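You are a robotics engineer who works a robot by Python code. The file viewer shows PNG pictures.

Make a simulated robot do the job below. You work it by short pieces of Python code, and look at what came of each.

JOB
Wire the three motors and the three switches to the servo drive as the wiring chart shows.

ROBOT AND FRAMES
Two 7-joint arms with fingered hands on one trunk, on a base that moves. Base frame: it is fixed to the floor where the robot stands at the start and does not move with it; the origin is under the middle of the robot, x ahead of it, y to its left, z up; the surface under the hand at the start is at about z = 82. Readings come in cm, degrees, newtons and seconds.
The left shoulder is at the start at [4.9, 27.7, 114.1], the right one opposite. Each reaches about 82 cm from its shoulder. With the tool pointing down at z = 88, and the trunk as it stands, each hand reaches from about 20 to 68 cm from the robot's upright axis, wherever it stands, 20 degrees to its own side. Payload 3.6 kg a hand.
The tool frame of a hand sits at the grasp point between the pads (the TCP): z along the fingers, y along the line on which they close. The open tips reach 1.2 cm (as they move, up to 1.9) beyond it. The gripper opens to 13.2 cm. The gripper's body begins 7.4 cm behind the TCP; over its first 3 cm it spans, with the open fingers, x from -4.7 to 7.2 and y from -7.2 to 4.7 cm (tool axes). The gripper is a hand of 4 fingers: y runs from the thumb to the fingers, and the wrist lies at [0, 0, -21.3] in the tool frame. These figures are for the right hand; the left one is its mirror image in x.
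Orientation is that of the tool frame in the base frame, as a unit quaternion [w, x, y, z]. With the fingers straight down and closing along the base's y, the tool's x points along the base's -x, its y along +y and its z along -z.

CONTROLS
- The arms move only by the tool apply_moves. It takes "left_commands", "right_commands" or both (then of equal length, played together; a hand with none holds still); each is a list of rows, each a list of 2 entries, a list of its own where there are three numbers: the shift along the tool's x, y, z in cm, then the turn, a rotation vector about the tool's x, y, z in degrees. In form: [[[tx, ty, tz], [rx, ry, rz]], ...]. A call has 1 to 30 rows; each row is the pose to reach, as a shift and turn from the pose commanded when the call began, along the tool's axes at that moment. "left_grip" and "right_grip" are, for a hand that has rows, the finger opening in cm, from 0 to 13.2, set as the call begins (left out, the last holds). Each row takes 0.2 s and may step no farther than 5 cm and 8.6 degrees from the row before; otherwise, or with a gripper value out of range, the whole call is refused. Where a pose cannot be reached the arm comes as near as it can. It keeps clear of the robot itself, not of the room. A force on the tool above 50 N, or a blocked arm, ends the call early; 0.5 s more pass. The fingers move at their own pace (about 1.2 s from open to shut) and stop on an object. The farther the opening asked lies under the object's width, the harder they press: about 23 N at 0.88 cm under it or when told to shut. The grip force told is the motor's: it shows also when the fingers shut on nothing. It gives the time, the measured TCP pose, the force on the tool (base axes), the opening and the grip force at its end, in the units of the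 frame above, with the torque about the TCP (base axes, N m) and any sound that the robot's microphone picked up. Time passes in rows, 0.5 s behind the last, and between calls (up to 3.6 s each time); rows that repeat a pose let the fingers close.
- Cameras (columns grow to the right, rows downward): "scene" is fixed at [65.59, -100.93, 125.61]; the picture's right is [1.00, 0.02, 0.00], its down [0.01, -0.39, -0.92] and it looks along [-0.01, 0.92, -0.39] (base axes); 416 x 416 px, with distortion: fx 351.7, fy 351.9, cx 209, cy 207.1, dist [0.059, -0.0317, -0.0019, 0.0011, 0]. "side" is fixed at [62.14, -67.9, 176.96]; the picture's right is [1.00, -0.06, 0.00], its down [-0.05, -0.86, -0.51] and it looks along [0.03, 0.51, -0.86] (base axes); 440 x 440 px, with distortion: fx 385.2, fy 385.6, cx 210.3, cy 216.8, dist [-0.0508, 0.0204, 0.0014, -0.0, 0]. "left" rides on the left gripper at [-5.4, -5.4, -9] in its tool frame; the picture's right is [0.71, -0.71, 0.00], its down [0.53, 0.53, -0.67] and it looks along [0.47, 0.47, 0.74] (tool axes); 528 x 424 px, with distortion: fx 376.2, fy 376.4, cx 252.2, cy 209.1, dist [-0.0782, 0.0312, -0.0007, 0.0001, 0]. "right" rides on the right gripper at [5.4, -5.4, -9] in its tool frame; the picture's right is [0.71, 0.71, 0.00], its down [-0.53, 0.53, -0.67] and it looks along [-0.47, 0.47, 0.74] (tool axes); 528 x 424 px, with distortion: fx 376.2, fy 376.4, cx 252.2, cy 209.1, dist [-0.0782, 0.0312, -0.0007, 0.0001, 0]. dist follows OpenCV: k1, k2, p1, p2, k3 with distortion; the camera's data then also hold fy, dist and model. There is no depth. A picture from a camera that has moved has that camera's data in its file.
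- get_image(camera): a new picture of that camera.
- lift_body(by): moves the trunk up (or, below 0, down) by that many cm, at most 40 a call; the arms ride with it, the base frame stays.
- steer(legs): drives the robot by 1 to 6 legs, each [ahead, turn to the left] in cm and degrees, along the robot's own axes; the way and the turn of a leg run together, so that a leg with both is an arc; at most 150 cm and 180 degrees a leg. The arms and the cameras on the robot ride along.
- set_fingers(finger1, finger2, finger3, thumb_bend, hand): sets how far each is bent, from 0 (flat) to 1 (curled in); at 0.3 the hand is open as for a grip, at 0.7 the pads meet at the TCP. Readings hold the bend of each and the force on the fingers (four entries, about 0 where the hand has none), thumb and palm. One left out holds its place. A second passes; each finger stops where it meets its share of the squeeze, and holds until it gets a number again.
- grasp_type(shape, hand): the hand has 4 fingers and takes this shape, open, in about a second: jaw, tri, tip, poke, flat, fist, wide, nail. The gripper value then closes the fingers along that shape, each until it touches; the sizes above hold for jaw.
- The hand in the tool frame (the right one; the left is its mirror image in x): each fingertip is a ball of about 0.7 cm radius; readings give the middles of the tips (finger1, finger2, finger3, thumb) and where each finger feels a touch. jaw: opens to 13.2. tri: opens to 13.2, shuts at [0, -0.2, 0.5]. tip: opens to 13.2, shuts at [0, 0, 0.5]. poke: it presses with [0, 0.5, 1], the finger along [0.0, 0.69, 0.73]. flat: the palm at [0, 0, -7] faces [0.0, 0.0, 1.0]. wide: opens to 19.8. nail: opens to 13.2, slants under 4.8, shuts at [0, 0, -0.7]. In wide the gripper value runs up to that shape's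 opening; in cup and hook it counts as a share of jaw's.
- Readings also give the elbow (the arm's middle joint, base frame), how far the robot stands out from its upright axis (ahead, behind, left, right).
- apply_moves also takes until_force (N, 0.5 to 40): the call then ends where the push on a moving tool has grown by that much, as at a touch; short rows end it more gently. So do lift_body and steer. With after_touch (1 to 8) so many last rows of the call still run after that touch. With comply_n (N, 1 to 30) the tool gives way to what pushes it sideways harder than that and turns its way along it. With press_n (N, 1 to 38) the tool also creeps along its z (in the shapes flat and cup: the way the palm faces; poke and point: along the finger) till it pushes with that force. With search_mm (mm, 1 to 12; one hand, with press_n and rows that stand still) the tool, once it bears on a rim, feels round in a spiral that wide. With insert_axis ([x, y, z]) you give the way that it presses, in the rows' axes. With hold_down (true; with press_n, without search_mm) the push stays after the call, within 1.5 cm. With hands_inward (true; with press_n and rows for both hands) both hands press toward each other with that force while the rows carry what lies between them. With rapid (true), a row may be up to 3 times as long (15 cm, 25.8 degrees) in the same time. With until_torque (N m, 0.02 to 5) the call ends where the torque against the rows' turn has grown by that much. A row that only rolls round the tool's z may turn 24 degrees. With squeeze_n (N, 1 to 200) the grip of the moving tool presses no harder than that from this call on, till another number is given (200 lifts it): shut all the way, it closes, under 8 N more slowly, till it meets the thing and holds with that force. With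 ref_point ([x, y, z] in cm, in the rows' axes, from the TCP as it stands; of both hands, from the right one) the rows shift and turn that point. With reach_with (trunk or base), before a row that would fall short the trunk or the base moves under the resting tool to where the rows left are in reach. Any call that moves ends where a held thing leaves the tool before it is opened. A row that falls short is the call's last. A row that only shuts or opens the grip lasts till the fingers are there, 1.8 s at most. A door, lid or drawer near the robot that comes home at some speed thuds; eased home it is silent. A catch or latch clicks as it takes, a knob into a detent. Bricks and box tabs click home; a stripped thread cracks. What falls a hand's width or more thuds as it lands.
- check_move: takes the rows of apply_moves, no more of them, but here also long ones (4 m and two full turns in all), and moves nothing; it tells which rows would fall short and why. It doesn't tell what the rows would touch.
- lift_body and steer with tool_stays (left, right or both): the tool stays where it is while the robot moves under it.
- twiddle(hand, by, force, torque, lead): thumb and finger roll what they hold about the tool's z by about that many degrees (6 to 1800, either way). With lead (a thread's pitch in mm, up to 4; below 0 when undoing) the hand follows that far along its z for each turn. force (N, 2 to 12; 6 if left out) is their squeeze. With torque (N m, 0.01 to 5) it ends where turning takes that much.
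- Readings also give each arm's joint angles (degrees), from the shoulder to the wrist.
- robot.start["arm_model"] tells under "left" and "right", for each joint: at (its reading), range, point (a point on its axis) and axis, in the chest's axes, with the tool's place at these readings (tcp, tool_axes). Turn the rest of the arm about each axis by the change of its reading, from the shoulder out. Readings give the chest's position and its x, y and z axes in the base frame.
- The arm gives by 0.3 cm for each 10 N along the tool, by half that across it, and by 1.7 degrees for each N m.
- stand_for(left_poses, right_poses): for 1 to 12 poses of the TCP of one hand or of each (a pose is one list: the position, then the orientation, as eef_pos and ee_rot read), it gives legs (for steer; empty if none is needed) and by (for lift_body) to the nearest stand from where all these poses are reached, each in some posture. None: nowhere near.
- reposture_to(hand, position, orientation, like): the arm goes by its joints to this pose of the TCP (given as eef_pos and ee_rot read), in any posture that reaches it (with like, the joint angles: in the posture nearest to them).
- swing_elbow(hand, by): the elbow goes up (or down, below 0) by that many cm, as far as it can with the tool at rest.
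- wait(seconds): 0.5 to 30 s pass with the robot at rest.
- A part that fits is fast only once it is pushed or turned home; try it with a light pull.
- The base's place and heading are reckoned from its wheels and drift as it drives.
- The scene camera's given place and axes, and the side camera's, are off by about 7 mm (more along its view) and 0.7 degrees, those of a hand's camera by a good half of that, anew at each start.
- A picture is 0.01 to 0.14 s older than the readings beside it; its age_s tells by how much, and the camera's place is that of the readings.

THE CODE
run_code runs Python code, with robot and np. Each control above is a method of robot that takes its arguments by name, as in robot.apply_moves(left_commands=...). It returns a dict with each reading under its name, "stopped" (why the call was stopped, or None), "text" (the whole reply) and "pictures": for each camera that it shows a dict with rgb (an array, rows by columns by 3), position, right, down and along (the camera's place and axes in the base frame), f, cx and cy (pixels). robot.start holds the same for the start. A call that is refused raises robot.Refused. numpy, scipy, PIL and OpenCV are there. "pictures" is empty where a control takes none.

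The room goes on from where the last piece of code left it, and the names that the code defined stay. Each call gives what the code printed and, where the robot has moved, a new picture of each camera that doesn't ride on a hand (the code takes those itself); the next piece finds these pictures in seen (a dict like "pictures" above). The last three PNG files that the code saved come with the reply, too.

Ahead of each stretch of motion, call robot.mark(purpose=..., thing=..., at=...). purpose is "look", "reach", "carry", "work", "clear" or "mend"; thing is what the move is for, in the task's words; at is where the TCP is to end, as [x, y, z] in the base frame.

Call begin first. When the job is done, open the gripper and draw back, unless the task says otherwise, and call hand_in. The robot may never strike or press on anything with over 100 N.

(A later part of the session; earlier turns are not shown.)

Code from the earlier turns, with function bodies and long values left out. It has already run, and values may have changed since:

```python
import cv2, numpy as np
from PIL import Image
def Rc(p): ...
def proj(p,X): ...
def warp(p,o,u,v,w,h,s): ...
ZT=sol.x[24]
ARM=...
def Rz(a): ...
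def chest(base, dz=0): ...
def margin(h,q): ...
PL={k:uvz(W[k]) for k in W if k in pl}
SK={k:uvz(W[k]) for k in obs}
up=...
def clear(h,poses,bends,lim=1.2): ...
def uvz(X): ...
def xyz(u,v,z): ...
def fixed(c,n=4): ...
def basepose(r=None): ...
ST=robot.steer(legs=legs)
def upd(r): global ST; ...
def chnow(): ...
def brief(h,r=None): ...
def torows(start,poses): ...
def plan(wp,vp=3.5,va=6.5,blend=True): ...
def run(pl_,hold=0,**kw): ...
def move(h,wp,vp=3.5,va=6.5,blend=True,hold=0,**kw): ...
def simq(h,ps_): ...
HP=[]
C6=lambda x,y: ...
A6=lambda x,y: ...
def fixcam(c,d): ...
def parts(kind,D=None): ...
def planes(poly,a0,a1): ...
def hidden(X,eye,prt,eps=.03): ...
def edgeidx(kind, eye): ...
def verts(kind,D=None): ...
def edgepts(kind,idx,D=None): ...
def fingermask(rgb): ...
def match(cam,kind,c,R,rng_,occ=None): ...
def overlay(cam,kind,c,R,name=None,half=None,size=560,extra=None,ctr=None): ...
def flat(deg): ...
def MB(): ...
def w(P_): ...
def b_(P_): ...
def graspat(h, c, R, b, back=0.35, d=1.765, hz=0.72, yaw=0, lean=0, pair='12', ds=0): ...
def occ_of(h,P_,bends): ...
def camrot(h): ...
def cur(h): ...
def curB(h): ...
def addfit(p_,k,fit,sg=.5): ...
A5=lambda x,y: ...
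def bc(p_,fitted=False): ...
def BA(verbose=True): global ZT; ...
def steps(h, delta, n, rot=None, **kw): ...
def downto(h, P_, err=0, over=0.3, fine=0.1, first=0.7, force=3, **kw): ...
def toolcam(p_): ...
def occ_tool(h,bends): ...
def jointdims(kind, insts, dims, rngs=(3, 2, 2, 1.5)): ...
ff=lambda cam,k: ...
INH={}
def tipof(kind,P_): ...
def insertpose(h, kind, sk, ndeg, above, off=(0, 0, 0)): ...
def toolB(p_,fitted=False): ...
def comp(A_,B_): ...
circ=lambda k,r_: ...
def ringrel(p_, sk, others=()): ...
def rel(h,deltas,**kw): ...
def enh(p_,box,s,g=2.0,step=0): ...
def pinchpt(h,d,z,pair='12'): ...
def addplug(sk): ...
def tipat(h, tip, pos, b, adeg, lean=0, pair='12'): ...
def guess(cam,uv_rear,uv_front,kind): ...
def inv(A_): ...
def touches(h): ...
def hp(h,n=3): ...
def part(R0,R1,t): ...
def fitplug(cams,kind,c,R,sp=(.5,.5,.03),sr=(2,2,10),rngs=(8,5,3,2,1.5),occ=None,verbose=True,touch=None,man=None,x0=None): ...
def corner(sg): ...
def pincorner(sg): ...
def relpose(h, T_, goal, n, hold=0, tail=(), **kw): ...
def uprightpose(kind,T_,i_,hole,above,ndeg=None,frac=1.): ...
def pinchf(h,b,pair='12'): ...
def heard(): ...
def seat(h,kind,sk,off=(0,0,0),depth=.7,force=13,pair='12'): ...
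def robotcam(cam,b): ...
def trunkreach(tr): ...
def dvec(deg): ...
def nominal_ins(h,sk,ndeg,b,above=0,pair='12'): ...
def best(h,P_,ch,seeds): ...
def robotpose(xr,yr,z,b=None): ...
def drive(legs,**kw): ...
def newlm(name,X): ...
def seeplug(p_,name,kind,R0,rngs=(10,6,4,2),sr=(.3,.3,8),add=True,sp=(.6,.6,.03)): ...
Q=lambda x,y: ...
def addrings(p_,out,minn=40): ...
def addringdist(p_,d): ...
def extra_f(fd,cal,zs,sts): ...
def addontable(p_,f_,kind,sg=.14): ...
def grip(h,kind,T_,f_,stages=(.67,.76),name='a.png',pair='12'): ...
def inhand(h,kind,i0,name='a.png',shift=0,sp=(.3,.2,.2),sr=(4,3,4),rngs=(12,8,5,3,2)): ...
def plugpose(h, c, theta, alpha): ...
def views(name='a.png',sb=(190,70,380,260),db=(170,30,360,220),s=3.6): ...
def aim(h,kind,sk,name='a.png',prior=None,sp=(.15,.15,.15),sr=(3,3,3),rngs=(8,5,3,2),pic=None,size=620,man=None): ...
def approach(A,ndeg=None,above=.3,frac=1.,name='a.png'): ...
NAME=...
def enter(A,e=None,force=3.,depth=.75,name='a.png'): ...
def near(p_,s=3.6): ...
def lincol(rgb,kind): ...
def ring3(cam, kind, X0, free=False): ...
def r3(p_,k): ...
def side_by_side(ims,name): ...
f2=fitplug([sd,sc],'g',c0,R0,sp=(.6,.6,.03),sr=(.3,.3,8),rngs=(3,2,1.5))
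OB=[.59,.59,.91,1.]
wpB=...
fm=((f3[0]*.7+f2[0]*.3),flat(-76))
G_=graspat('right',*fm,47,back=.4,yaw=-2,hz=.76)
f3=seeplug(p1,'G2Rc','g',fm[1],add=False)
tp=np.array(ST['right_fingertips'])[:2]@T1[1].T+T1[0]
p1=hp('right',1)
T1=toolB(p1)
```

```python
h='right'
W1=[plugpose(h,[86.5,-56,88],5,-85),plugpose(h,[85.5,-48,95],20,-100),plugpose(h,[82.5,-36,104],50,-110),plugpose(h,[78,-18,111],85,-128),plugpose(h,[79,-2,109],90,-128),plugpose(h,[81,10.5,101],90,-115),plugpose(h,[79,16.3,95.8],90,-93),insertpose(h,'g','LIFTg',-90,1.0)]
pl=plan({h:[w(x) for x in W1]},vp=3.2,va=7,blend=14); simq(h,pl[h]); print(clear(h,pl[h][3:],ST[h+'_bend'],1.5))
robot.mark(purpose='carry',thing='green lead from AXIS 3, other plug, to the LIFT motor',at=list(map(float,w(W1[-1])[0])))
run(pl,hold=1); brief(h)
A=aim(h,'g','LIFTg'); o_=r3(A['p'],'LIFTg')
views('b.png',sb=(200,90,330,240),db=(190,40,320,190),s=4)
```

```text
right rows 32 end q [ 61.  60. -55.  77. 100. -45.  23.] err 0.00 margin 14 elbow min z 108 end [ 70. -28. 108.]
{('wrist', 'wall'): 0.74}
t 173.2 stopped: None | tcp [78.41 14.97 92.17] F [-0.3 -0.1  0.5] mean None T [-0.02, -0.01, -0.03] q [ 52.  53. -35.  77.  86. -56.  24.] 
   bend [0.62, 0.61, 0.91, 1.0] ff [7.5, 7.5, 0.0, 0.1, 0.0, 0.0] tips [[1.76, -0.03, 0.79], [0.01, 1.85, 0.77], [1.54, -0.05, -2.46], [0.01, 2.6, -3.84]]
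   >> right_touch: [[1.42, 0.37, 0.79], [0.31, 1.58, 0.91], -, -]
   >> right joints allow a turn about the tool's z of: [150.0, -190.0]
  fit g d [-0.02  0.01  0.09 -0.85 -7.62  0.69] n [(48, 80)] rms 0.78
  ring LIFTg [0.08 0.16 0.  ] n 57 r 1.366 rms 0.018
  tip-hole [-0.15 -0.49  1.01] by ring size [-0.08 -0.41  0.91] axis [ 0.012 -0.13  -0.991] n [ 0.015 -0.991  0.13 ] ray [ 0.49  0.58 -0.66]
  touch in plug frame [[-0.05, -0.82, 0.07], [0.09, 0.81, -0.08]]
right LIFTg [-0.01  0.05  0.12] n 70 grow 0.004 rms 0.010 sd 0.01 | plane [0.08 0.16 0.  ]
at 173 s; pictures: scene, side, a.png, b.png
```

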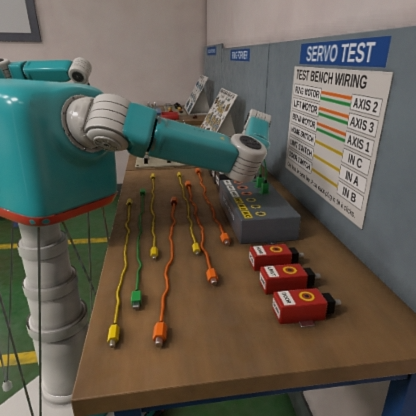

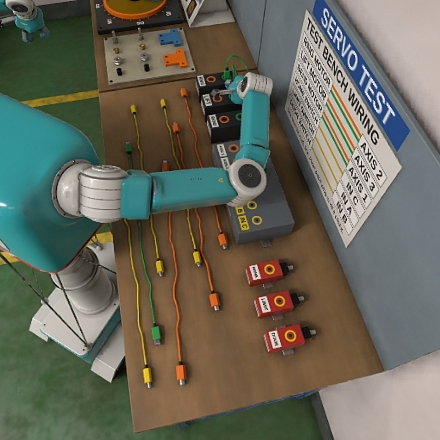

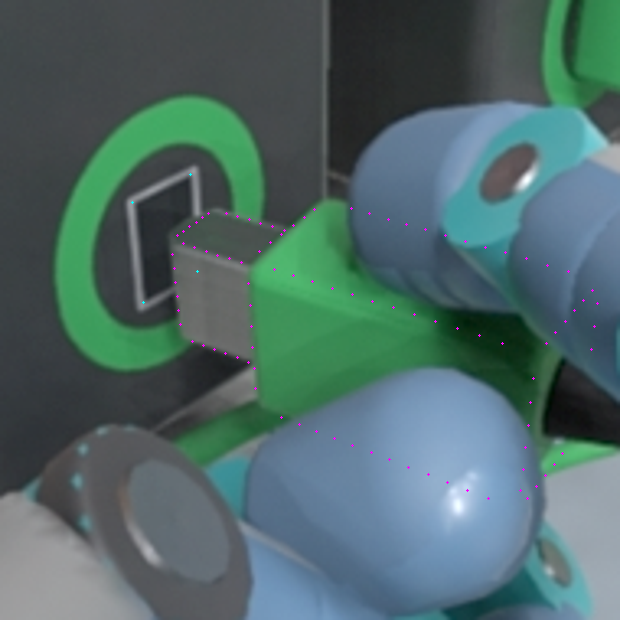

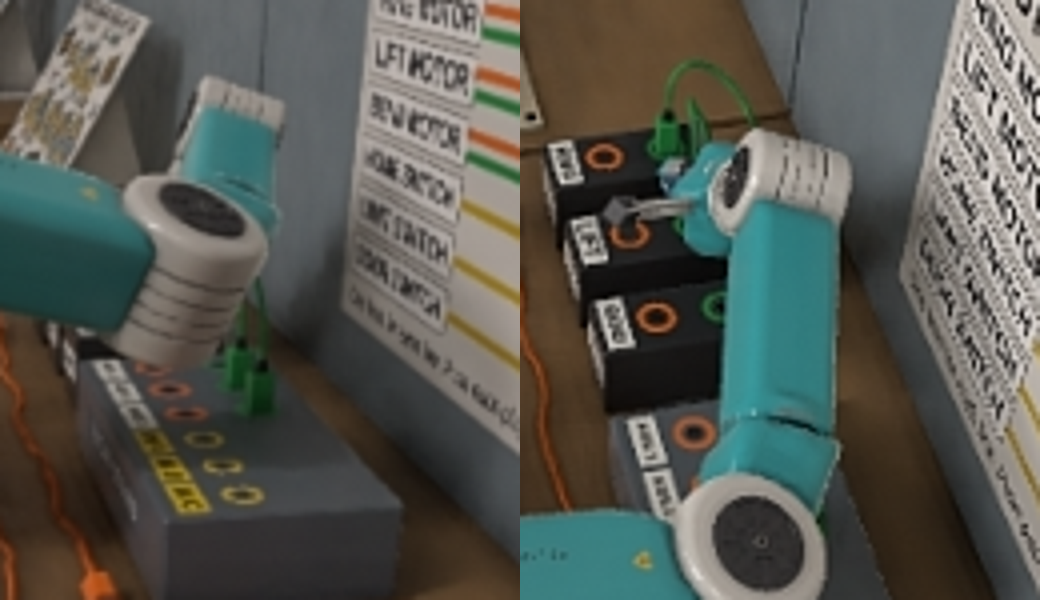

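```python
BIAS={'right':.25,'left':0.}
def aim2(h,kind,sk,bias=None,**kw):
    A=aim(h,kind,sk,**kw); cam=bc(A['p']); o_=ring3(cam,kind,A['X'])
    if o_ is not None and o_['n']>=35 and o_['rms']<.03: A['hole']=o_['X']; print('  ring3',(o_['X']-SK[sk]).round(2),'n',o_['n'],'rms %.3f'%o_['rms'])
    b=BIAS[h] if bias is None else bias; A['tipc']=A['tip']+b*A['ray']; A['e']=A['tipc']-A['hole']; A['holec']=A['hole']-b*A['ray']
    print('  corrected tip-hole',A['e'].round(2)); return A
A=aim2(h,'g','LIFTg',pic=A['p'],prior=A['i'],sr=(4,5,4),sp=(.2,.2,.2),rngs=(5,3,2,1.5))
```

```text
fit g d [-0.05 -0.01 -0.03 -1.05 -2.89 -1.69] n [(48, 82)] rms 0.39
  ring LIFTg [0.08 0.16 0.  ] n 57 r 1.366 rms 0.018
  tip-hole [-0.23 -0.59  1.08] by ring size [-0.16 -0.51  0.98] axis [-0.017 -0.18  -0.983] n [ 0.034 -0.983  0.18 ] ray [ 0.49  0.58 -0.66]
  touch in plug frame [[0.03, -0.81, 0.08], [0.11, 0.83, -0.04]]
  ring3 [-0.01  0.05  0.12] n 70 rms 0.010
  corrected tip-hole [-0.02 -0.34  0.79]
at 173 s; pictures: a.png
```

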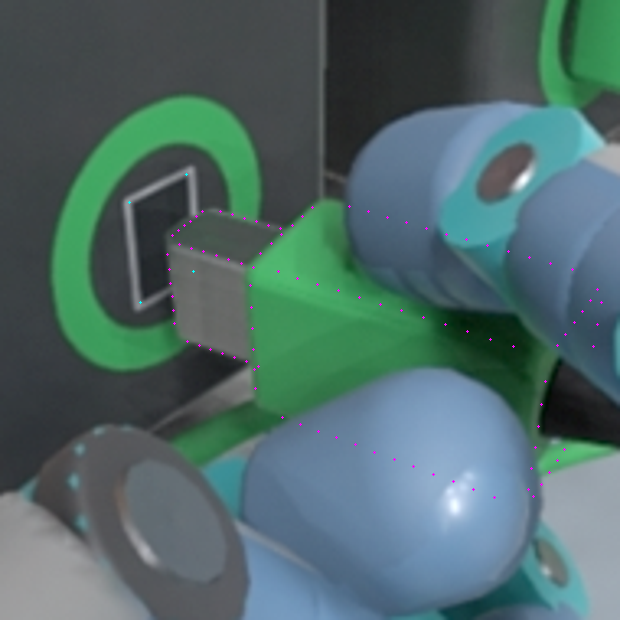

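```python
def approach2(A,ndeg=None,above=.3,frac=1.,name='a.png',go=True):
    h,kind,sk=A['h'],A['kind'],A['sk']; INH[h]=A['i']
    goal=uprightpose(kind,A['T'],A['i'],A['holec'],above,ndeg,frac)
    cl={k:v for k,v in clear(h,[w(goal)],ST[h+'_bend'],.6).items() if sk not in k[1]}; print('  clear',cl,'tool z',goal[1][:,2].round(2))
    if not go or (cl and min(v for k,v in cl.items())<0): print('  not moved'); return A
    robot.mark(purpose='work',thing='plug into '+NAME[sk],at=list(map(float,xyz(*(goal[0]-[0,0,1.5])))))
    relpose(h,A['T'],goal,4,hold=2); print('  F',ST[h+'_contact_force'],ST['stopped'])
    return aim2(h,kind,sk,sp=(.06,.06,.06),sr=(1.5,1.5,1.5),rngs=(4,3,2,1.5),name=name)
A=approach2(A,-90,frac=.85)
```

```text
clear {} tool z [-0.02  0.83 -0.56]
  F [0.7, -0.3, -0.6] None
  fit g d [-0.   -0.01  0.01  0.02 -0.41 -0.4 ] n [(48, 81)] rms 0.40
  ring LIFTg [0.1  0.16 0.  ] n 58 r 1.380 rms 0.026
  tip-hole [-0.28 -0.38  0.59] by ring size [-0.13 -0.2   0.43] axis [-0.005 -0.039 -0.999] n [ 0.007 -0.999  0.039] ray [ 0.53  0.65 -0.54]
  touch in plug frame [[0.02, -0.84, 0.05], [-0.02, 0.82, 0.06]]
  ring3 [-0.08 -0.05  0.18] n 69 rms 0.012
  corrected tip-hole [ 0.03 -0.01  0.27]
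at 175 s; pictures: scene, side, a.png
```

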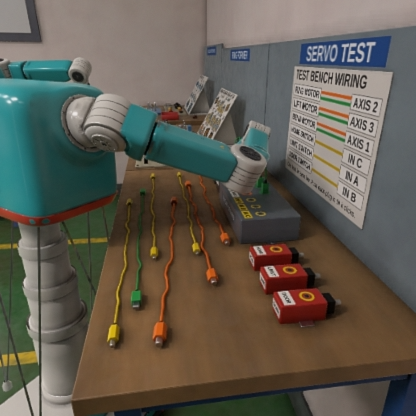

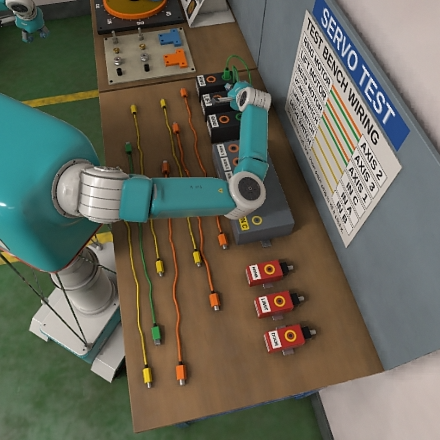

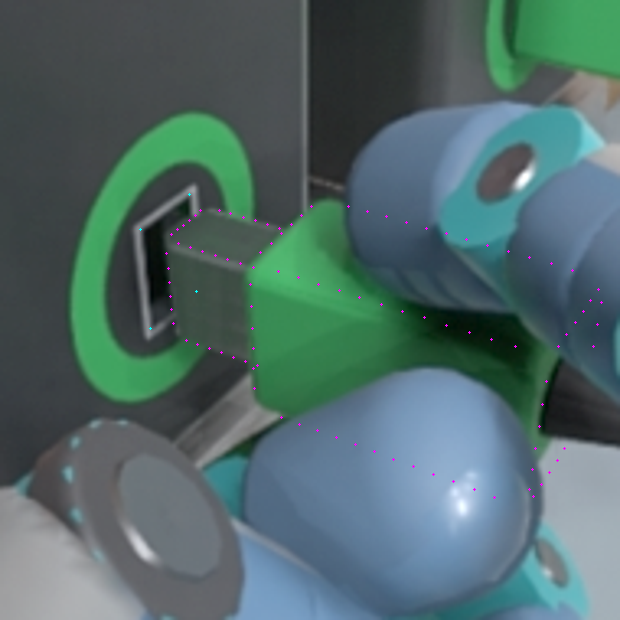

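```python
pe=enter(A,A['e'],force=4.5,depth=.9)
```

```text
offset [ 0.03 -0.01  0.27]
t 177.2 stopped: stopped in row 11 (right hand): the force on the tool changed by as much as was asked; the commanded pose now lies on the row's line, as far along as the tool got | tcp [78.42 14.99 90.62] F [1.  0.1 1.8] mean None T [0.01, -0.02, 0.02] q [ 45.  53. -33.  80.  87. -45.  21.] 
   bend [0.62, 0.61, 0.91, 1.0] ff [7.1, 7.7, 0.0, 0.1, 0.0, 0.1] tips [[1.76, -0.03, 0.79], [0.01, 1.85, 0.77], [1.47, -0.03, -2.42], [0.01, 2.6, -3.84]]
   >> right_touch: [[1.51, 0.36, 0.83], [0.3, 1.67, 0.87], -, -]
   >> right joints allow a turn about the tool's z of: [150.0, -190.0]
   >> stopped in row 11 (right hand): the force on the tool changed by as much as was asked; the commanded pose now lies on the row's line, as far along as the tool got
  went -0.74 gap was 0.27
at 177 s; pictures: scene, side, a.png
```

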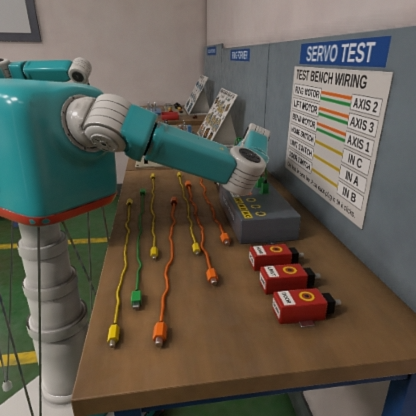

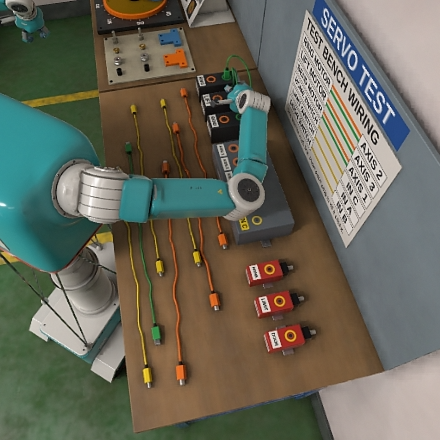

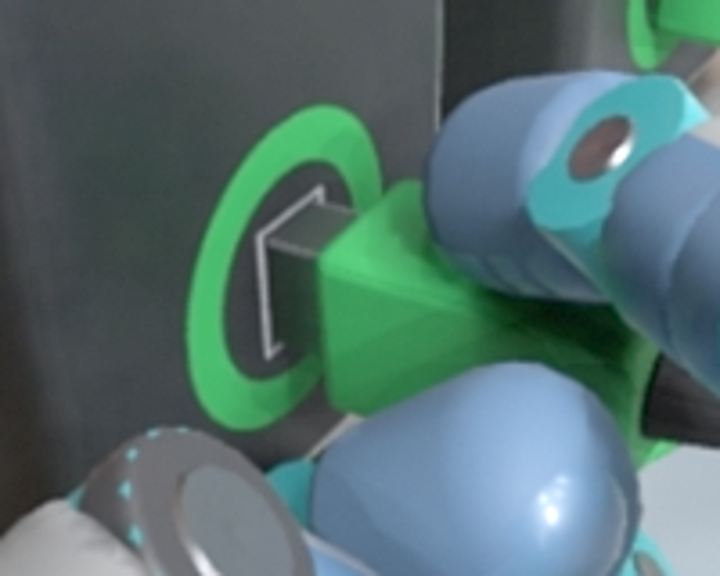

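```python
z0=curB(h)[0][2]
rel(h,[[0,0,-.1*i] for i in range(1,6)],until_force=4.5); print(ST['stopped'],ST[h+'_contact_force'],round(curB(h)[0][2]-z0,2))
A=aim2(h,'g','LIFTg',sp=(.1,.1,.1),sr=(2,2,2),rngs=(4,3,2))
```

```text
None [-0.6, -0.3, 4.1] -0.08
  fit g d [-0.07 -0.01 -0.    0.15  0.43  0.02] n [(38, 81)] rms 0.49
  ring LIFTg [0.25 0.45 0.  ] n 54 r 1.407 rms 0.020
  tip-hole [-0.44 -0.51 -0.18] by ring size [-0.15 -0.15 -0.44] axis [-0.004 -0.021 -1.   ] n [ 0.002 -1.     0.021] ray [ 0.55  0.67 -0.49]
  touch in plug frame [[0.17, -0.92, 0.1], [0.11, 0.89, 0.04]]
  ring3 [-0.09  0.04  0.3 ] n 60 rms 0.005
  corrected tip-hole [ 0.03  0.07 -0.6 ]
at 179 s; pictures: scene, side, a.png
```

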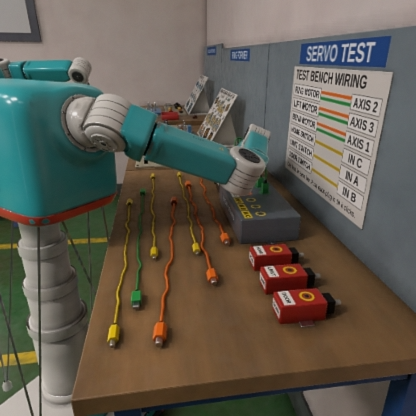

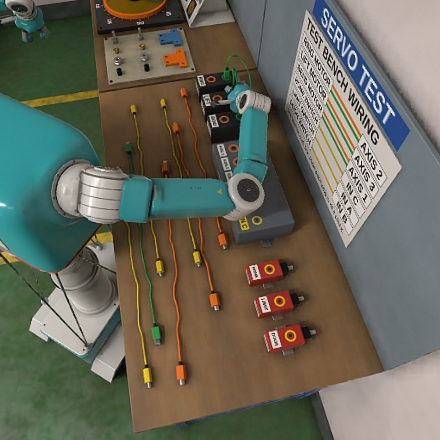

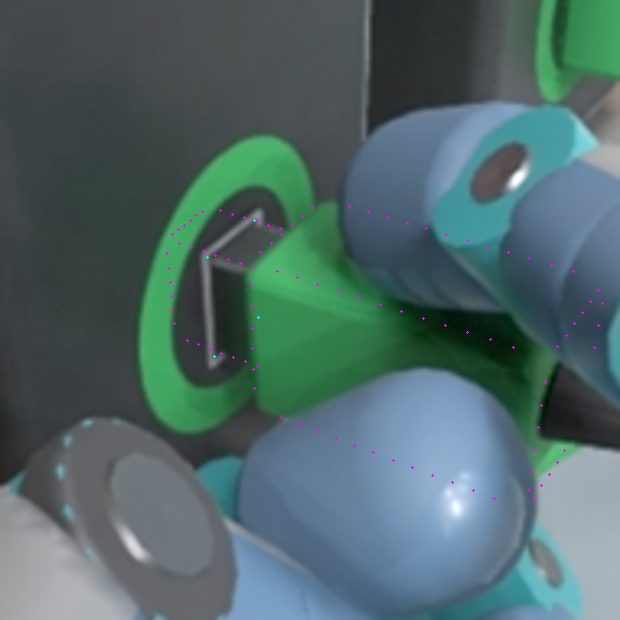

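```python
pa,pb=seat('right','g','LIFTg',off=(-0.03,0.05,0.25))
side_by_side([near(pa,2.6)]+([near(pb,2.6)] if pb is not None else []),'a.png')
print(heard())
if pb is not None: enh(pb,(0,0,528,424),1.5,g=1.6).save('b.png')
```

```text
shift [0.14 0.43 2.78]
  closed [[1.03, -0.08, 0.54], [0.04, 1.33, 0.64]] [3.5, 3.3, 0.0, 0.0] [0.11, -0.08, 0.37] []
t 185.3 stopped: stopped in row 13 (right hand): the force on the tool changed by as much as was asked; the commanded pose now lies on the row's line, as far along as the tool got | tcp [78.53 15.37 92.36] F [-1.1 -0.2  2.5] mean None T [0.02, 0.06, 0.01] q [ 46.  53. -32.  80.  87. -46.  22.] 
   bend [0.68, 0.66, 0.91, 1.0] ff [6.9, 4.4, 0.0, 0.0, 0.0, 0.0] tips [[1.03, -0.08, 0.54], [0.04, 1.33, 0.64], [1.37, 0.05, -2.59], [0.02, 2.54, -3.85]]
   >> right_touch: [[0.83, 0.12, 0.91], [0.24, 1.02, 0.77], -, -]
   >> right joints allow a turn about the tool's z of: [150.0, -190.0]
   >> heard: snap
   >> stopped in row 13 (right hand): the force on the tool changed by as much as was asked; the commanded pose now lies on the row's line, as far along as the tool got
  went -0.96
['heard: snap']
at 185 s; pictures: scene, side, a.png, b.png
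```

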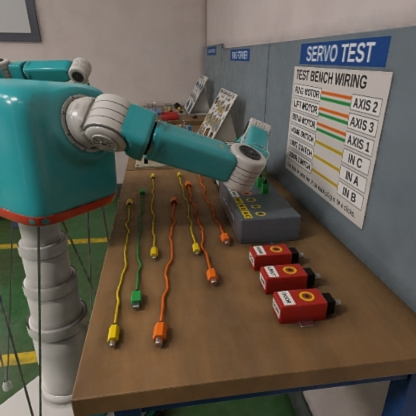

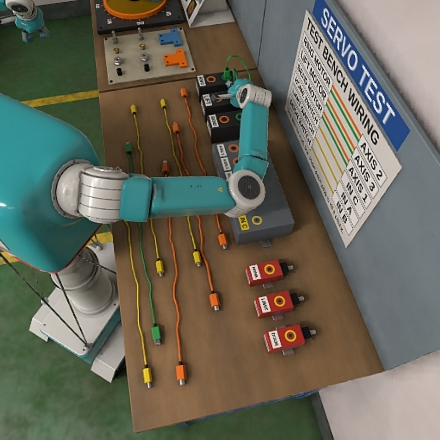

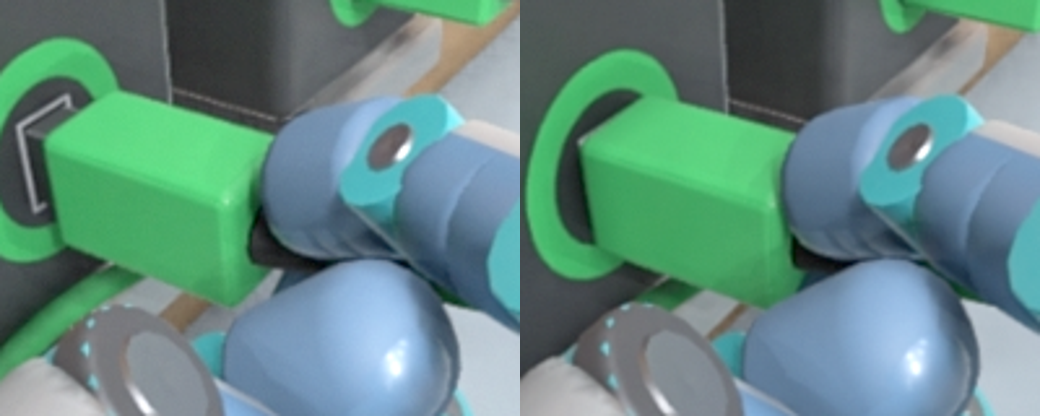

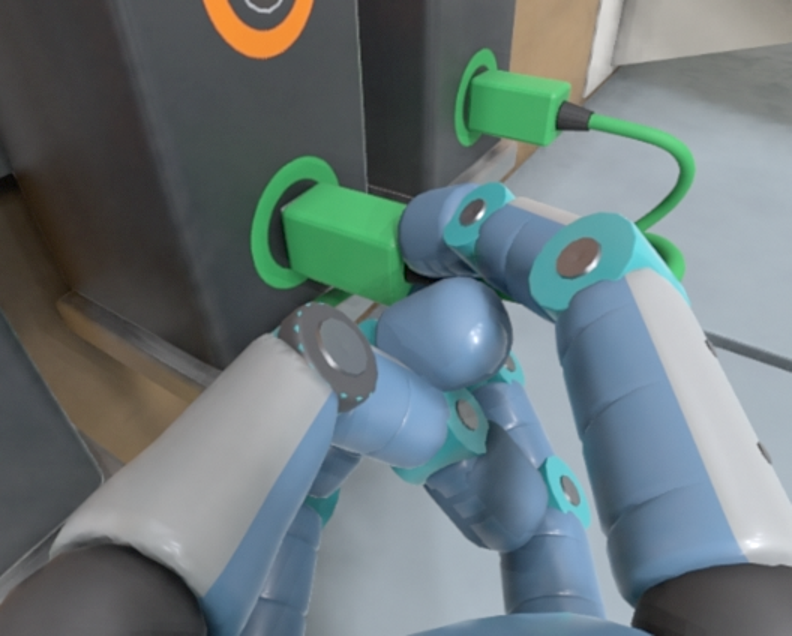

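```python
addplug('LIFTg')
import time
print(ARM['right']['rng'].round(0).tolist(),ARM['left']['rng'].round(0).tolist())
print(ST['trunk travel left (down, up)'],ST['stands out'],ST['left_joint angles'],ST['right_joint angles'])
sdv=fixed('side',8)
im=warp(sdv,[34,35,ZT+.3],[0,-1,0],[1,0,0],105,36,11)[::-1]
Image.fromarray(np.clip((im/255.)**.75*255*1.15,0,255).astype(np.uint8)).save('a.png')
```

```text
[[-66.0, 170.0], [-23.0, 147.0], [-147.0, 147.0], [2.0, 144.0], [-164.0, 164.0], [-115.0, 115.0], [-172.0, 172.0]] [[-66.0, 170.0], [-23.0, 147.0], [-147.0, 147.0], [2.0, 144.0], [-164.0, 164.0], [-115.0, 115.0], [-172.0, 172.0]]
[-39.6, 27.9] [67.6, 25.3, 56.8, 56.6] [85.3, 70.6, -67.6, 115.1, 69.7, -107.6, -22.1] [46.3, 52.8, -31.8, 80.2, 86.8, -46.4, 22.1]
at 185 s; pictures: a.png
```

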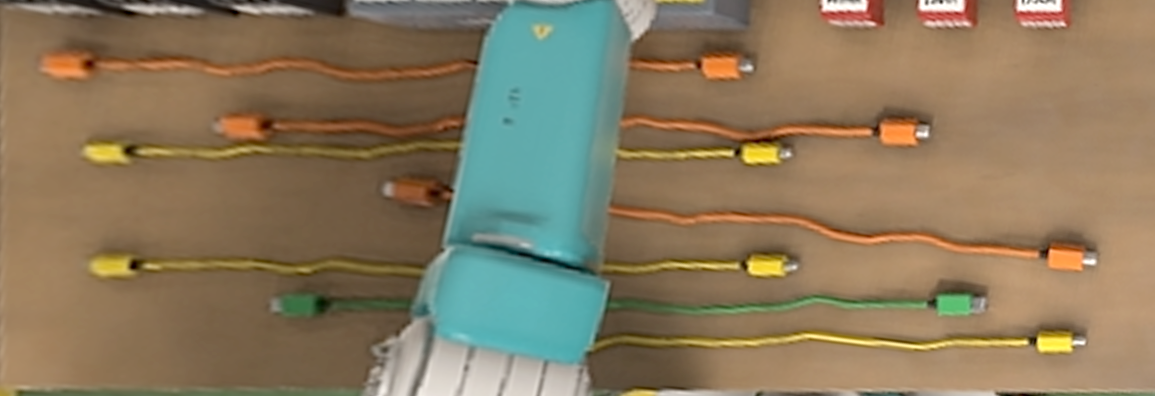

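```python
QP=np.array([80,55,-98,50,78,-95,0.]); QI=np.array([45,60,-40,70,100,-50,10.])
def pickpose(name,h,b=47,yaw=0):
    k=name[0].lower(); deg=PYAW.get(name,90 if name[2]=='L' else -90)
    return graspat(h,PL[name],flat(deg),b,back=.4,yaw=yaw,hz=.76)
PYAW={'O1L':84,'O1R':-96}
def mg(h,P_,base,seeds,dz=0):
    ch=chest(base,dz); sh=ch[0]+ch[1]@ARM[h]['pt'][1]; p_,R_=w(P_); d=np.linalg.norm(p_-21.3*R_[:,2]-sh)
    if d>61.5: return None
    o=best(h,P_,ch,seeds)
    if not o: return None
    q,e=max(o,key=lambda x:margin(h,x[0])); return margin(h,q),q,e,d
t0=time.time()
print(chest(basepose())[0],chnow()[0])
for nm,h_,P_,sd_ in [('G1L','left',pickpose('G1L','left'),[QP]),('G1R','right',pickpose('G1R','right'),[QP]),('A1g','left',nominal_ins('left','A1g',90,47),[QI]),('BENDg','right',nominal_ins('right','BENDg',-90,47),[QI])]:
    print(nm)
    for bu in (8,14,19):
        for hd in (-20,0,20):
            row=[]
            for bv in range(-35,16,5):
                r_=mg(h_,P_,(bu,bv,hd),sd_); row.append('%4.0f'%r_[0] if r_ else '   .')
            print('  u%3d h%4d'%(bu,hd),''.join(row))
print(list(range(-35,16,5)),time.time()-t0)
```

```text
[ 17.25814637 -11.62869196 112.34      ] [ 17.69 -11.16 111.86]
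G1L
  u  8 h -20    .   .   3   6  12  19  23  22  20  17  13
  u  8 h   0   17  18  20  21  22  22  21  18  15  10   .
  u  8 h  20   21  22  22  22  21  20  16   7   .   .   .
  u 14 h -20    .   .   .   .   4  11  20  24  22  19  15
  u 14 h   0    7   8  11  15  21  24  23  21  18  10   .
  u 14 h  20   20  22  23  23  23  22  18  10   .   .   .
  u 19 h -20    .   .   .   .   .   6  15  25  24  21  16
  u 19 h   0    .   .   2   7  14  21  25  23  17   9   .
  u 19 h  20   16  17  20  24  25  24  17  10   .   .   .
G1R
  u  8 h -20   20  21  22  22  22  21  21  25  28  32  37
  u  8 h   0   22  22  21  20  18  17  18  22  26  32  39
  u  8 h  20   19  12   7   3   .   .   3   7  13  20  26
  u 14 h -20   22  23  24  23  22  20  20  22  26  30  36
  u 14 h   0   24  22  15  11   8   7   8  10  15  21  28
  u 14 h  20   12   4   .   .   .   .   .   .   5  13  21
  u 19 h -20   24  25  24  20  17  16  17  20  24  29  36
  u 19 h   0   22  14   8   3   .   .   .   2   7  13  21
  u 19 h  20    7   .   .   .   .   .   .   .   .   8  17
A1g
  u  8 h -20    .  19  28  33  36  39  40  34  17   .   .
  u  8 h   0    .   .   .   .   .   .   .   .   .   .   .
  u  8 h  20    .   .   .   .   .   .   .   .   .   .   .
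  u 14 h -20   26  31  36  40  44  47  50  52  54  50  37
  u 14 h   0    .   .   .   .   .   .   .   .   .   .   .
  u 14 h  20    .   .   .   .   .   .   .   .   .   .   .
  u 19 h -20   32  37  42  46  49  53  56  58  59  59  51
  u 19 h   0   24  29  34  38  41  44  45  38  27   .   .
  u 19 h  20    .   .   .   .   .   .   .   .   .   .   .
BENDg
  u  8 h -20    .   .   .   .   .   .   .   .   .   .   .
  u  8 h   0    .   .   .   .   .   .   .   .   .   .   .
  u  8 h  20    .   .   .   .   .   .   .  28  38  40  37
  u 14 h -20    .   .   .   .   .   .   .   .   .   .   .
  u 14 h   0    .   .   .   .   .   .   .   .   .   .   .
  u 14 h  20    .   .   .   .  27  46  54  53  51  48  45
  u 19 h -20    .   .   .   .   .   .   .   .   .   .   .
  u 19 h   0    .   .   .   .   .   .  14  34  42  45  42
  u 19 h  20    .   .   .  38  48  56  59  58  57  55  51
[-35, -30, -25, -20, -15, -10, -5, 0, 5, 10, 15] 4.949233531951904
at 185 s; pictures: none, as the robot has not moved
```

```python
hds=[-30,-20,-15,-10,-5,0,10,20]
print(' '*16,''.join('%4d'%x for x in hds))
for nm in ['G1L','G1R','O3L','O3R','O2L','O2R','O1L','O1R','Y3L','Y3R','Y2L','Y2R','Y1L','Y1R']:
    h_='left' if nm[2]=='L' else 'right'; P_=pickpose(nm,h_); s=nm
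    for bu,dz in ((14.7,0),(14.7,8),(8,0)):
        row=[]
        for hd in hds:
            r_=mg(h_,P_,(bu,-15.2,hd),[QP],dz); row.append('%4.0f'%r_[0] if r_ else '   .')
        s+=' |u%2.0f dz%2d'%(bu,dz)+''.join(row)
    print(s)
```

```text
-30 -20 -15 -10  -5   0  10  20
G1L |u15 dz 0   .   3   7  11  15  20  24  24 |u15 dz 8   6  13  17  21  23  23  23  22 |u 8 dz 0   2  12  16  21  22  22  22  21
G1R |u15 dz 0  23  22  21  16  11   7   .   . |u15 dz 8  22  21  20  19  18  17   9   3 |u 8 dz 0  23  22  21  20  19  18  10   .
O3L |u15 dz 0  24  22  22  22  22  22  23  26 |u15 dz 8  33  28  27  27  27  28  29  32 |u 8 dz 0  28  25  25  25  25  25  27   .
O3R |u15 dz 0   .   .  10  13  15  16  18  18 |u15 dz 8   .   .   .   8  17  17  19  20 |u 8 dz 0   .   .   .   .   .  13  15  17
O2L |u15 dz 0  13  17  18  19  19  20  20  19 |u15 dz 8  21  20  20  21  21  21  20  20 |u 8 dz 0  16  18  18  19  19  19  18  20
O2R |u15 dz 0  20  20  21  21  20  20  18  16 |u15 dz 8  18  21  21  21  21  21  20  20 |u 8 dz 0   .  21  19  20  20  20  19  17
O1L |u15 dz 0  20  22  22  21  21  20  19  15 |u15 dz 8  22  22  22  21  21  20  18   9 |u 8 dz 0  19  20  19  19  19  18  16   7
O1R |u15 dz 0  22  21  20  18  17  17   9   2 |u15 dz 8  25  23  23  22  22  22  19  12 |u 8 dz 0  23  22  21  20  19  19  20  14
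Y3L |u15 dz 0   7  14  17  17  18  19  21  22 |u15 dz 8  17  23  23  23  22  22  23  25 |u 8 dz 0  20  20  20  19  20  20  21  23
Y3R |u15 dz 0  10  18  18  19  20  20  20  20 |u15 dz 8   .  17  18  19  19  20  21  21 |u 8 dz 0   .  11  15  16  17  18  19  18
Y2L |u15 dz 0   .   .   .   4   8  13  19  21 |u15 dz 8   2   7  10  14  17  18  19  21 |u 8 dz 0   .   7  12  16  17  18  20  22
Y2R |u15 dz 0  20  22  22  23  23  23  20  11 |u15 dz 8  16  20  21  22  22  23  23  21 |u 8 dz 0  15  19  20  20  21  21  21  20
Y1L |u15 dz 0   6  14  17  21  25  25  24  19 |u15 dz 8  17  23  26  25  24  24  21  15 |u 8 dz 0  11  20  24  24  23  23  21  19
Y1R |u15 dz 0  21  18  14   9   4   .   .   . |u15 dz 8  22  20  19  18  15  11   5   . |u 8 dz 0  23  21  19  18  16  12   4   .
at 185 s; pictures: none, as the robot has not moved
```

```python
hds=[-50,-40,-30,-20,-10,0,10,20,30,40,50]
print(' '*18,''.join('%4d'%x for x in hds))
for h_,sk,nd in [('left','A1g',90),('right','BENDg',-90)]:
    for dz in (0,8):
        print(h_,sk,nd,dz,''.join(('%4.0f'%r_[0] if r_ else '   .') for r_ in [mg(h_,nominal_ins(h_,sk,nd,47),(14.7,-15.2,hd),[QI],dz) for hd in hds]))
QF=np.array([40,40,-30,100,90,-30,0.])
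print('round plugs, heading -8 / dz 8')
for h_,sks,nds in [('left',['RINGo','LIFTo','BENDo','A1o','INA','INB','INC'],[90,120,150,180]),('right',['A1o','A2o','A3o','INC','HOME','LIMIT','DOOR'],[-90,-120,-150,-180])]:
    for sk in sks:
        s=''
        for nd in nds:
            r_=mg(h_,nominal_ins(h_,sk,nd,47),(14.7,-15.2,-8),[QI,QF],8); s+=' | %d: '%nd+('%.0f %s'%(r_[0],r_[1].round(0).astype(int).tolist()) if r_ else '.')
        print(h_,sk,s)
```

```text
-50 -40 -30 -20 -10   0  10  20  30  40  50
left A1g 90 0   36  46  49  44  41  20   .   .   .   .   .
left A1g 90 8   37  50  53  47  43   .   .   .   .   .   .
right BENDg -90 0    .   .   .   .   .   .   .  32  61  64  51
right BENDg -90 8    .   .   .   .   .   .   .   .  52  71  58
round plugs, heading -8 / dz 8
left RINGo  | 90: . | 120: 48 [23, 63, -14, 65, 109, -67, -28] | 150: 52 [11, 74, -21, 92, 89, -33, 25] | 180: 38 [6, 51, -3, 106, 32, -59, 73]
left LIFTo  | 90: 30 [44, 54, -30, 47, 111, -85, -50] | 120: 60 [24, 63, -23, 81, 104, -54, -12] | 150: 41 [15, 66, -23, 103, 61, -39, 51] | 180: 32 [12, 37, -7, 112, 17, -71, 76]
left BENDo  | 90: 39 [43, 50, -33, 62, 108, -76, -36] | 120: 54 [30, 60, -33, 90, 93, -47, 6] | 150: 36 [21, 52, -25, 108, 43, -52, 62] | 180: 32 [17, 23, -13, 112, 3, -79, 77]
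left A1o  | 90: 49 [49, 42, -40, 68, 103, -66, -23] | 120: 50 [40, 49, -43, 94, 73, -45, 29] | 150: 38 [28, 32, -29, 106, 26, -65, 67] | 180: 30 [37, 29, -44, 105, 4, -85, 108]
left INA  | 90: 49 [59, 26, -49, 59, 96, -58, -13] | 120: 57 [57, 34, -60, 84, 58, -41, 52] | 150: 47 [51, 24, -56, 91, 19, -64, 95] | 180: 29 [51, 6, -51, 81, -2, -86, 115]
left INB  | 90: 41 [63, 18, -50, 51, 95, -56, -13] | 120: 49 [60, 26, -62, 78, 56, -41, 55] | 150: 39 [55, 16, -57, 83, 18, -63, 96] | 180: 23 [58, 0, -55, 69, 1, -83, 120]
left INC  | 90: 33 [68, 10, -50, 39, 96, -55, -16] | 120: 41 [64, 18, -63, 69, 55, -40, 56] | 150: 31 [59, 8, -58, 73, 17, -62, 98] | 180: 15 [64, -8, -55, 54, 1, -78, 122]
right A1o  | -90: . | -120: 24 [71, 1, -63, 47, 76, -38, 26] | -150: 19 [66, -4, -62, 58, 26, -50, 86] | -180: 4 [73, -19, -64, 38, 12, -64, 119]
right A2o  | -90: . | -120: 33 [67, 10, -63, 57, 76, -39, 26] | -150: 29 [62, 6, -61, 69, 27, -52, 85] | -180: 14 [63, -9, -58, 58, 5, -71, 113]
right A3o  | -90: . | -120: 41 [65, 18, -62, 64, 78, -41, 24] | -150: 37 [59, 14, -61, 78, 29, -52, 83] | -180: 23 [59, 0, -58, 70, 6, -74, 111]
right INC  | -90: 9 [73, 12, -39, 11, 100, -80, -54] | -120: 57 [56, 34, -52, 71, 89, -48, 6] | -150: 55 [53, 35, -58, 89, 42, -46, 72] | -180: 43 [50, 22, -54, 90, 12, -72, 105]
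right HOME  | -90: . | -120: 56 [49, 37, -38, 58, 96, -58, -18] | -150: 60 [40, 42, -41, 84, 57, -43, 42] | -180: 51 [42, 37, -49, 93, 19, -59, 97]
right LIMIT  | -90: . | -120: 41 [51, 39, -32, 43, 100, -67, -33] | -150: 67 [39, 49, -39, 77, 75, -40, 24] | -180: 54 [29, 31, -21, 90, 22, -58, 67]
right DOOR  | -90: . | -120: . | -150: 62 [40, 51, -35, 64, 93, -44, 2] | -180: 61 [30, 42, -23, 83, 37, -49, 61]
at 185 s; pictures: none, as the robot has not moved
```

```python
def tonow(P_,bf,dz=0,b0=None):
    # the pose that a hand must have now so that it is at P_ once the base stands at bf and the trunk is dz higher
    b0=basepose() if b0 is None else b0; M=Rz(b0[2]-bf[2])
    return np.array([b0[0],b0[1],0])+M@(P_[0]-[bf[0],bf[1],dz]),M@P_[1]
def camat(h,P_):
    q=toolcam(dict(HP[-1],hand=h)); q['position']=P_[0]+P_[1]@q['position']
    for k in ['right','down','along']: q[k]=P_[1]@q[k]
    return q
for h_,nm in [('right','G1R'),('left','G1L')]:
    G_=pickpose(nm,h_)
    for d in ([0,0,0],[0,0,3.5],[0,0,7],[0,0,10],[0,0,14]): print(nm,d,proj(camat(h_,(G_[0]+d,G_[1])),PL[nm])[0].round(0),end='; ')
    print()
b0=basepose(); bf=np.array([b0[0],b0[1],-14.]); print(b0)
PR=tonow(up(pickpose('G1R','right'),12),bf,8); PLf=tonow(up(pickpose('G1L','left'),12),bf,8)
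print(PR[0].round(1),PLf[0].round(1))
T0=curB('right'); TL=curB('left')
wpR=[(T0[0]+[-.4,-3.5,1.2],T0[1]),(T0[0]+[-5,-8,7],T0[1]),(np.array([64,-6,101.]),part(T0[1],PR[1],.5)),(PR[0]+[0,0,4],PR[1]),PR]
pl=plan({'right':[w(x) for x in wpR],'left':[w(PLf)]},vp=4,va=7.5)
simq('right',pl['right']); simq('left',pl['left']); print(clear('right',pl['right'][2:],OB,1.5),clear('left',pl['left'],OB,1.5))
print(uvz(ST['chest position']))
```

```text
G1R [0, 0, 0] [309. 176.]; G1R [0, 0, 3.5] [366. 134.]; G1R [0, 0, 7] [407. 104.]; G1R [0, 0, 10] [435.  83.]; G1R [0, 0, 14] [465.  61.]; 
G1L [0, 0, 0] [209. 179.]; G1L [0, 0, 3.5] [154. 139.]; G1L [0, 0, 7] [112. 109.]; G1L [0, 0, 10] [84. 89.]; G1L [0, 0, 14] [54. 67.]; 
[ 14.51310462 -15.15268986  48.51489894]
[60.3 -7.7 88.4] [ 6.9 20.  88.4]
right rows 21 end q [ 101.   47. -112.  129.   79.  -98.   42.] err 0.00 margin 11 elbow min z 101 end [ 66. -15. 121.]
left rows 21 end q [ 103.   41. -115.  141.  100.  -88.   80.] err 0.01 margin 3 elbow min z 120 end [ 10.  34. 121.]
{} {}
[ 15.37652353 -14.19827498 111.86      ]
at 185 s; pictures: none, as the robot has not moved
```

```python
robot.mark(purpose='clear',thing='green plug in LIFT motor',at=list(map(float,xyz(*(T0[0]+[-2,-5.5,10.5])))))
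pinchf('right',.587)
move('right',[w((T0[0]+[-.4,-3.2,1.2],T0[1])),w((T0[0]+[-2,-5.5,2.5],T0[1]))],vp=2,va=6)
c0=np.array(ST['chest position']); a0=np.array(ST['chest axes'])
upd(robot.lift_body(by=8)); print(ST['stopped'],np.array(ST['chest position'])-c0,ST['chest axes'],a0.tolist()); brief('right')
p1=hp('right'); enh(p1,(0,0,528,424),1.5,g=1.6).save('a.png')
views('b.png',sb=(200,90,330,240),db=(190,40,320,190),s=4)
```

```text
None [-0.37 -0.49  8.05] [[0.5303, 0.8476, -0.0156], [-0.8477, 0.5304, 0.0], [0.0083, 0.0132, 0.9999]] [[0.53, 0.847, -0.0405], [-0.8477, 0.5304, 0.0], [0.0215, 0.0343, 0.9992]]
t 189.4 stopped: None | tcp [ 76.57  10.06 102.54] F [-0.3  0.6 -0.3] mean None T [0.0, 0.03, -0.01] q [ 35.  55. -19.  93.  81. -54.  27.] 
   bend [0.58, 0.58, 0.91, 1.0] ff [0.0, 0.1, 0.0, 0.1, 0.1, 0.0] tips [[2.58, -0.05, 0.46], [0.02, 2.59, 0.57], [1.46, 0.03, -2.56], [-0.05, 2.61, -3.93]]
at 189 s; pictures: scene, side, a.png, b.png
```

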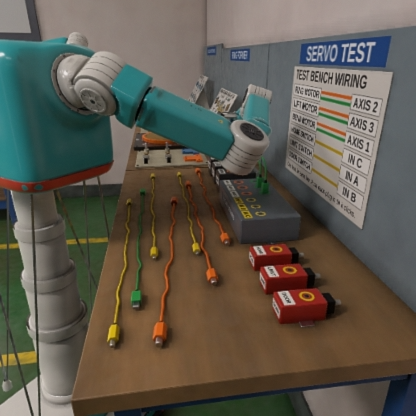

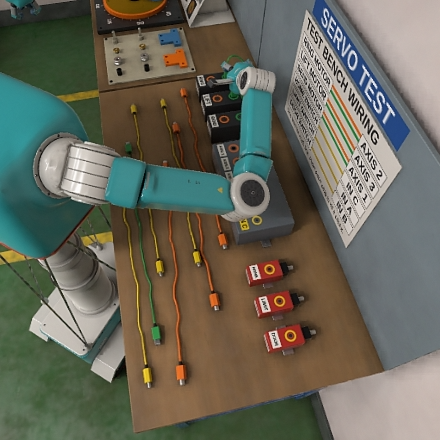

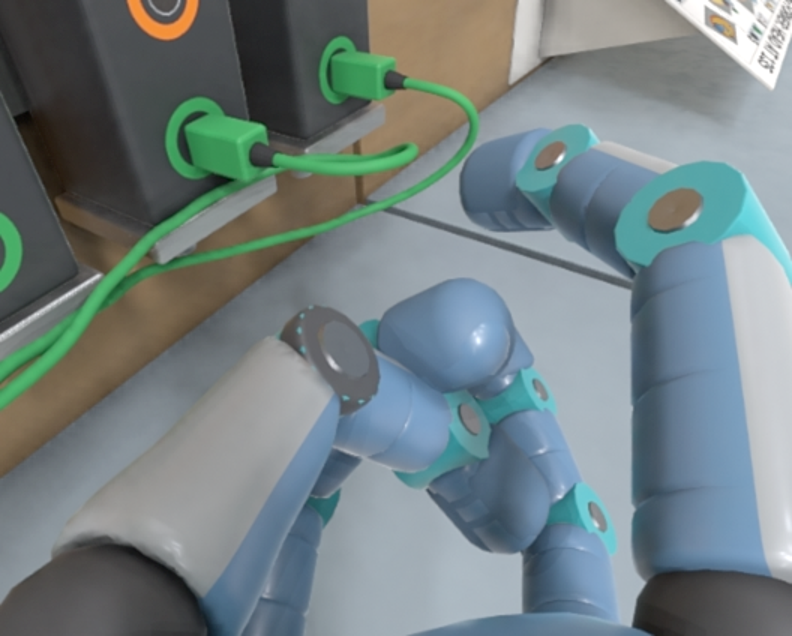

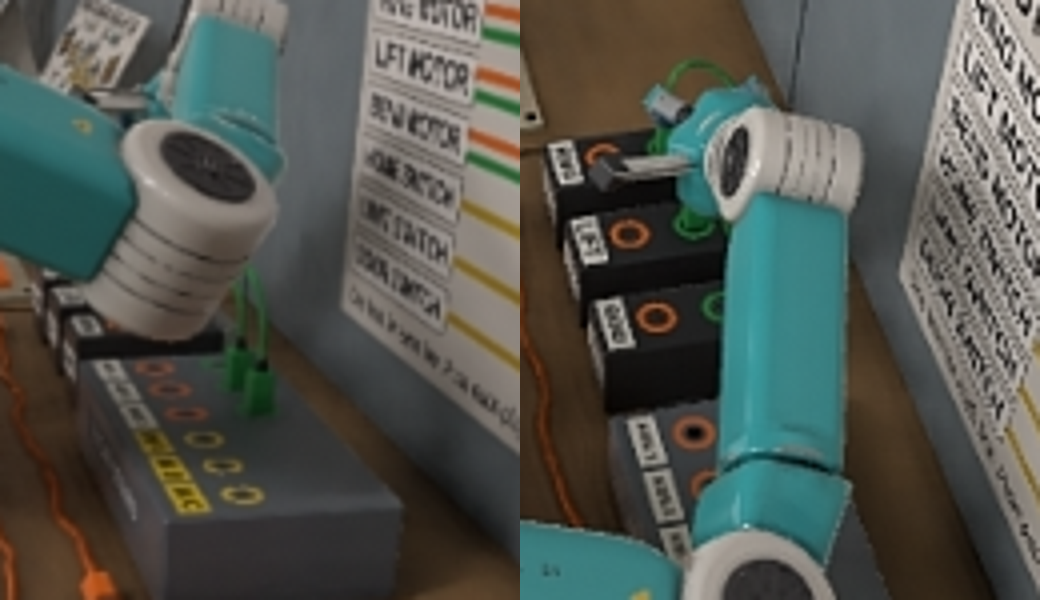

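```python
b0=basepose(); bf=np.array([b0[0],b0[1],-14.])
PR=tonow(up(pickpose('G1R','right'),8),bf); PLf=tonow(up(pickpose('G1L','left'),8),bf)
T0=curB('right'); TL=curB('left'); print(T0[0],TL[0],PR[0],PLf[0])
wpR=[(np.array([68,3,104.]),part(T0[1],PR[1],.25)),(np.array([62,-5,99.]),part(T0[1],PR[1],.7)),PR]
pl=plan({'right':[w(x) for x in wpR],'left':[w(PLf)]},vp=4,va=8)
simq('right',pl['right']); simq('left',pl['left']); print(clear('right',pl['right'],OB,1.5),clear('left',pl['left'],OB,1.5))
r_=robot.check_move(**{h_+'_commands':torows(cur(h_),pl[h_]) for h_ in pl}); print(r_['text'][:900])
```

```text
[ 76.402737    10.18234964 102.56460623] [ 19.74035588  45.08981172 110.8393539 ] [60.26065011 -7.67693205 92.42190163] [ 6.94446071 20.02173569 92.42190163]
right rows 17 end q [  90.   45. -109.  124.   73. -100.   42.] err 0.00 margin 12 elbow min z 108 end [ 66. -16. 124.]
left rows 17 end q [  94.   39. -116.  136.   93.  -89.   81.] err 0.01 margin 4 elbow min z 125 end [ 10.  35. 125.]
{} {}
every row is in reach
left fingertips at the last pose, as now bent (base frame): [[4.2, 19.3, 90.9], [5.2, 22.7, 90.9], [5.9, 19.5, 93.6], [8.3, 21.8, 94.2]]
right fingertips at the last pose, as now bent (base frame): [[59.6, 0.9, 90.9], [60.8, 4.4, 90.8], [58.4, 2.1, 93.6], [57.9, 5.4, 94.1]]
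at 189 s; pictures: scene, side
```

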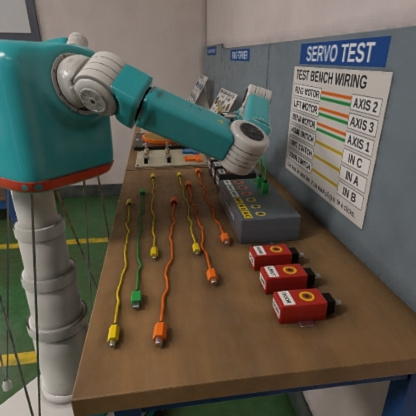

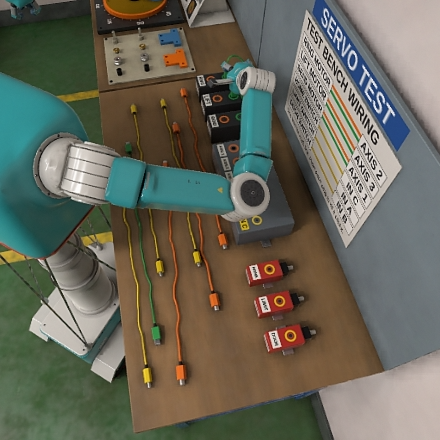

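```python
robot.mark(purpose='reach',thing='both plugs of the last green lead',at=list(map(float,xyz(*pickpose('G1R','right')[0]))))
run(pl); brief('right'); brief('left')
if not ST['stopped']:
    drive([[0,float(bf[2]-basepose()[2])]])
    pR=hp('right'); pL=hp('left')
    side_by_side([enh(pL,(0,0,528,424),1.2,g=1.6),enh(pR,(0,0,528,424),1.2,g=1.6)],'a.png')
```

```text
t 193.3 stopped: None | tcp [60.25 -7.81 92.52] F [-0.3  1.   0.6] mean None T [0.0, 0.0, 0.01] q [  78.   48.  -95.  125.   67. -112.   37.] 
   bend [0.58, 0.58, 0.91, 1.0] ff [0.0, 0.0, 0.0, 0.0, 0.1, 0.0] tips [[2.58, -0.05, 0.46], [0.02, 2.59, 0.57], [1.46, 0.03, -2.56], [-0.05, 2.61, -3.93]]
   >> left joints allow a turn about the tool's z of: [250.0, -90.0]
   >> right joints allow a turn about the tool's z of: [130.0, -220.0]
t 193.3 stopped: None | tcp [ 6.85 20.01 92.53] F [-0.1  0.2  0.7] mean None T [-0.04, -0.01, -0.01] q [  88.   42. -109.  137.   92.  -98.   82.] 
   bend [0.59, 0.59, 0.92, 1.0] ff [0.1, 0.0, 0.1, 0.0, 0.0, 0.1] tips [[-2.51, -0.02, 0.57], [0.0, 2.43, 0.75], [-1.48, 0.04, -2.49], [0.04, 2.64, -3.9]]
   >> left joints allow a turn about the tool's z of: [250.0, -90.0]
   >> right joints allow a turn about the tool's z of: [130.0, -220.0]
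base [ 15.5 -10.1 -13. ] None
at 197 s; pictures: scene, side, a.png
```

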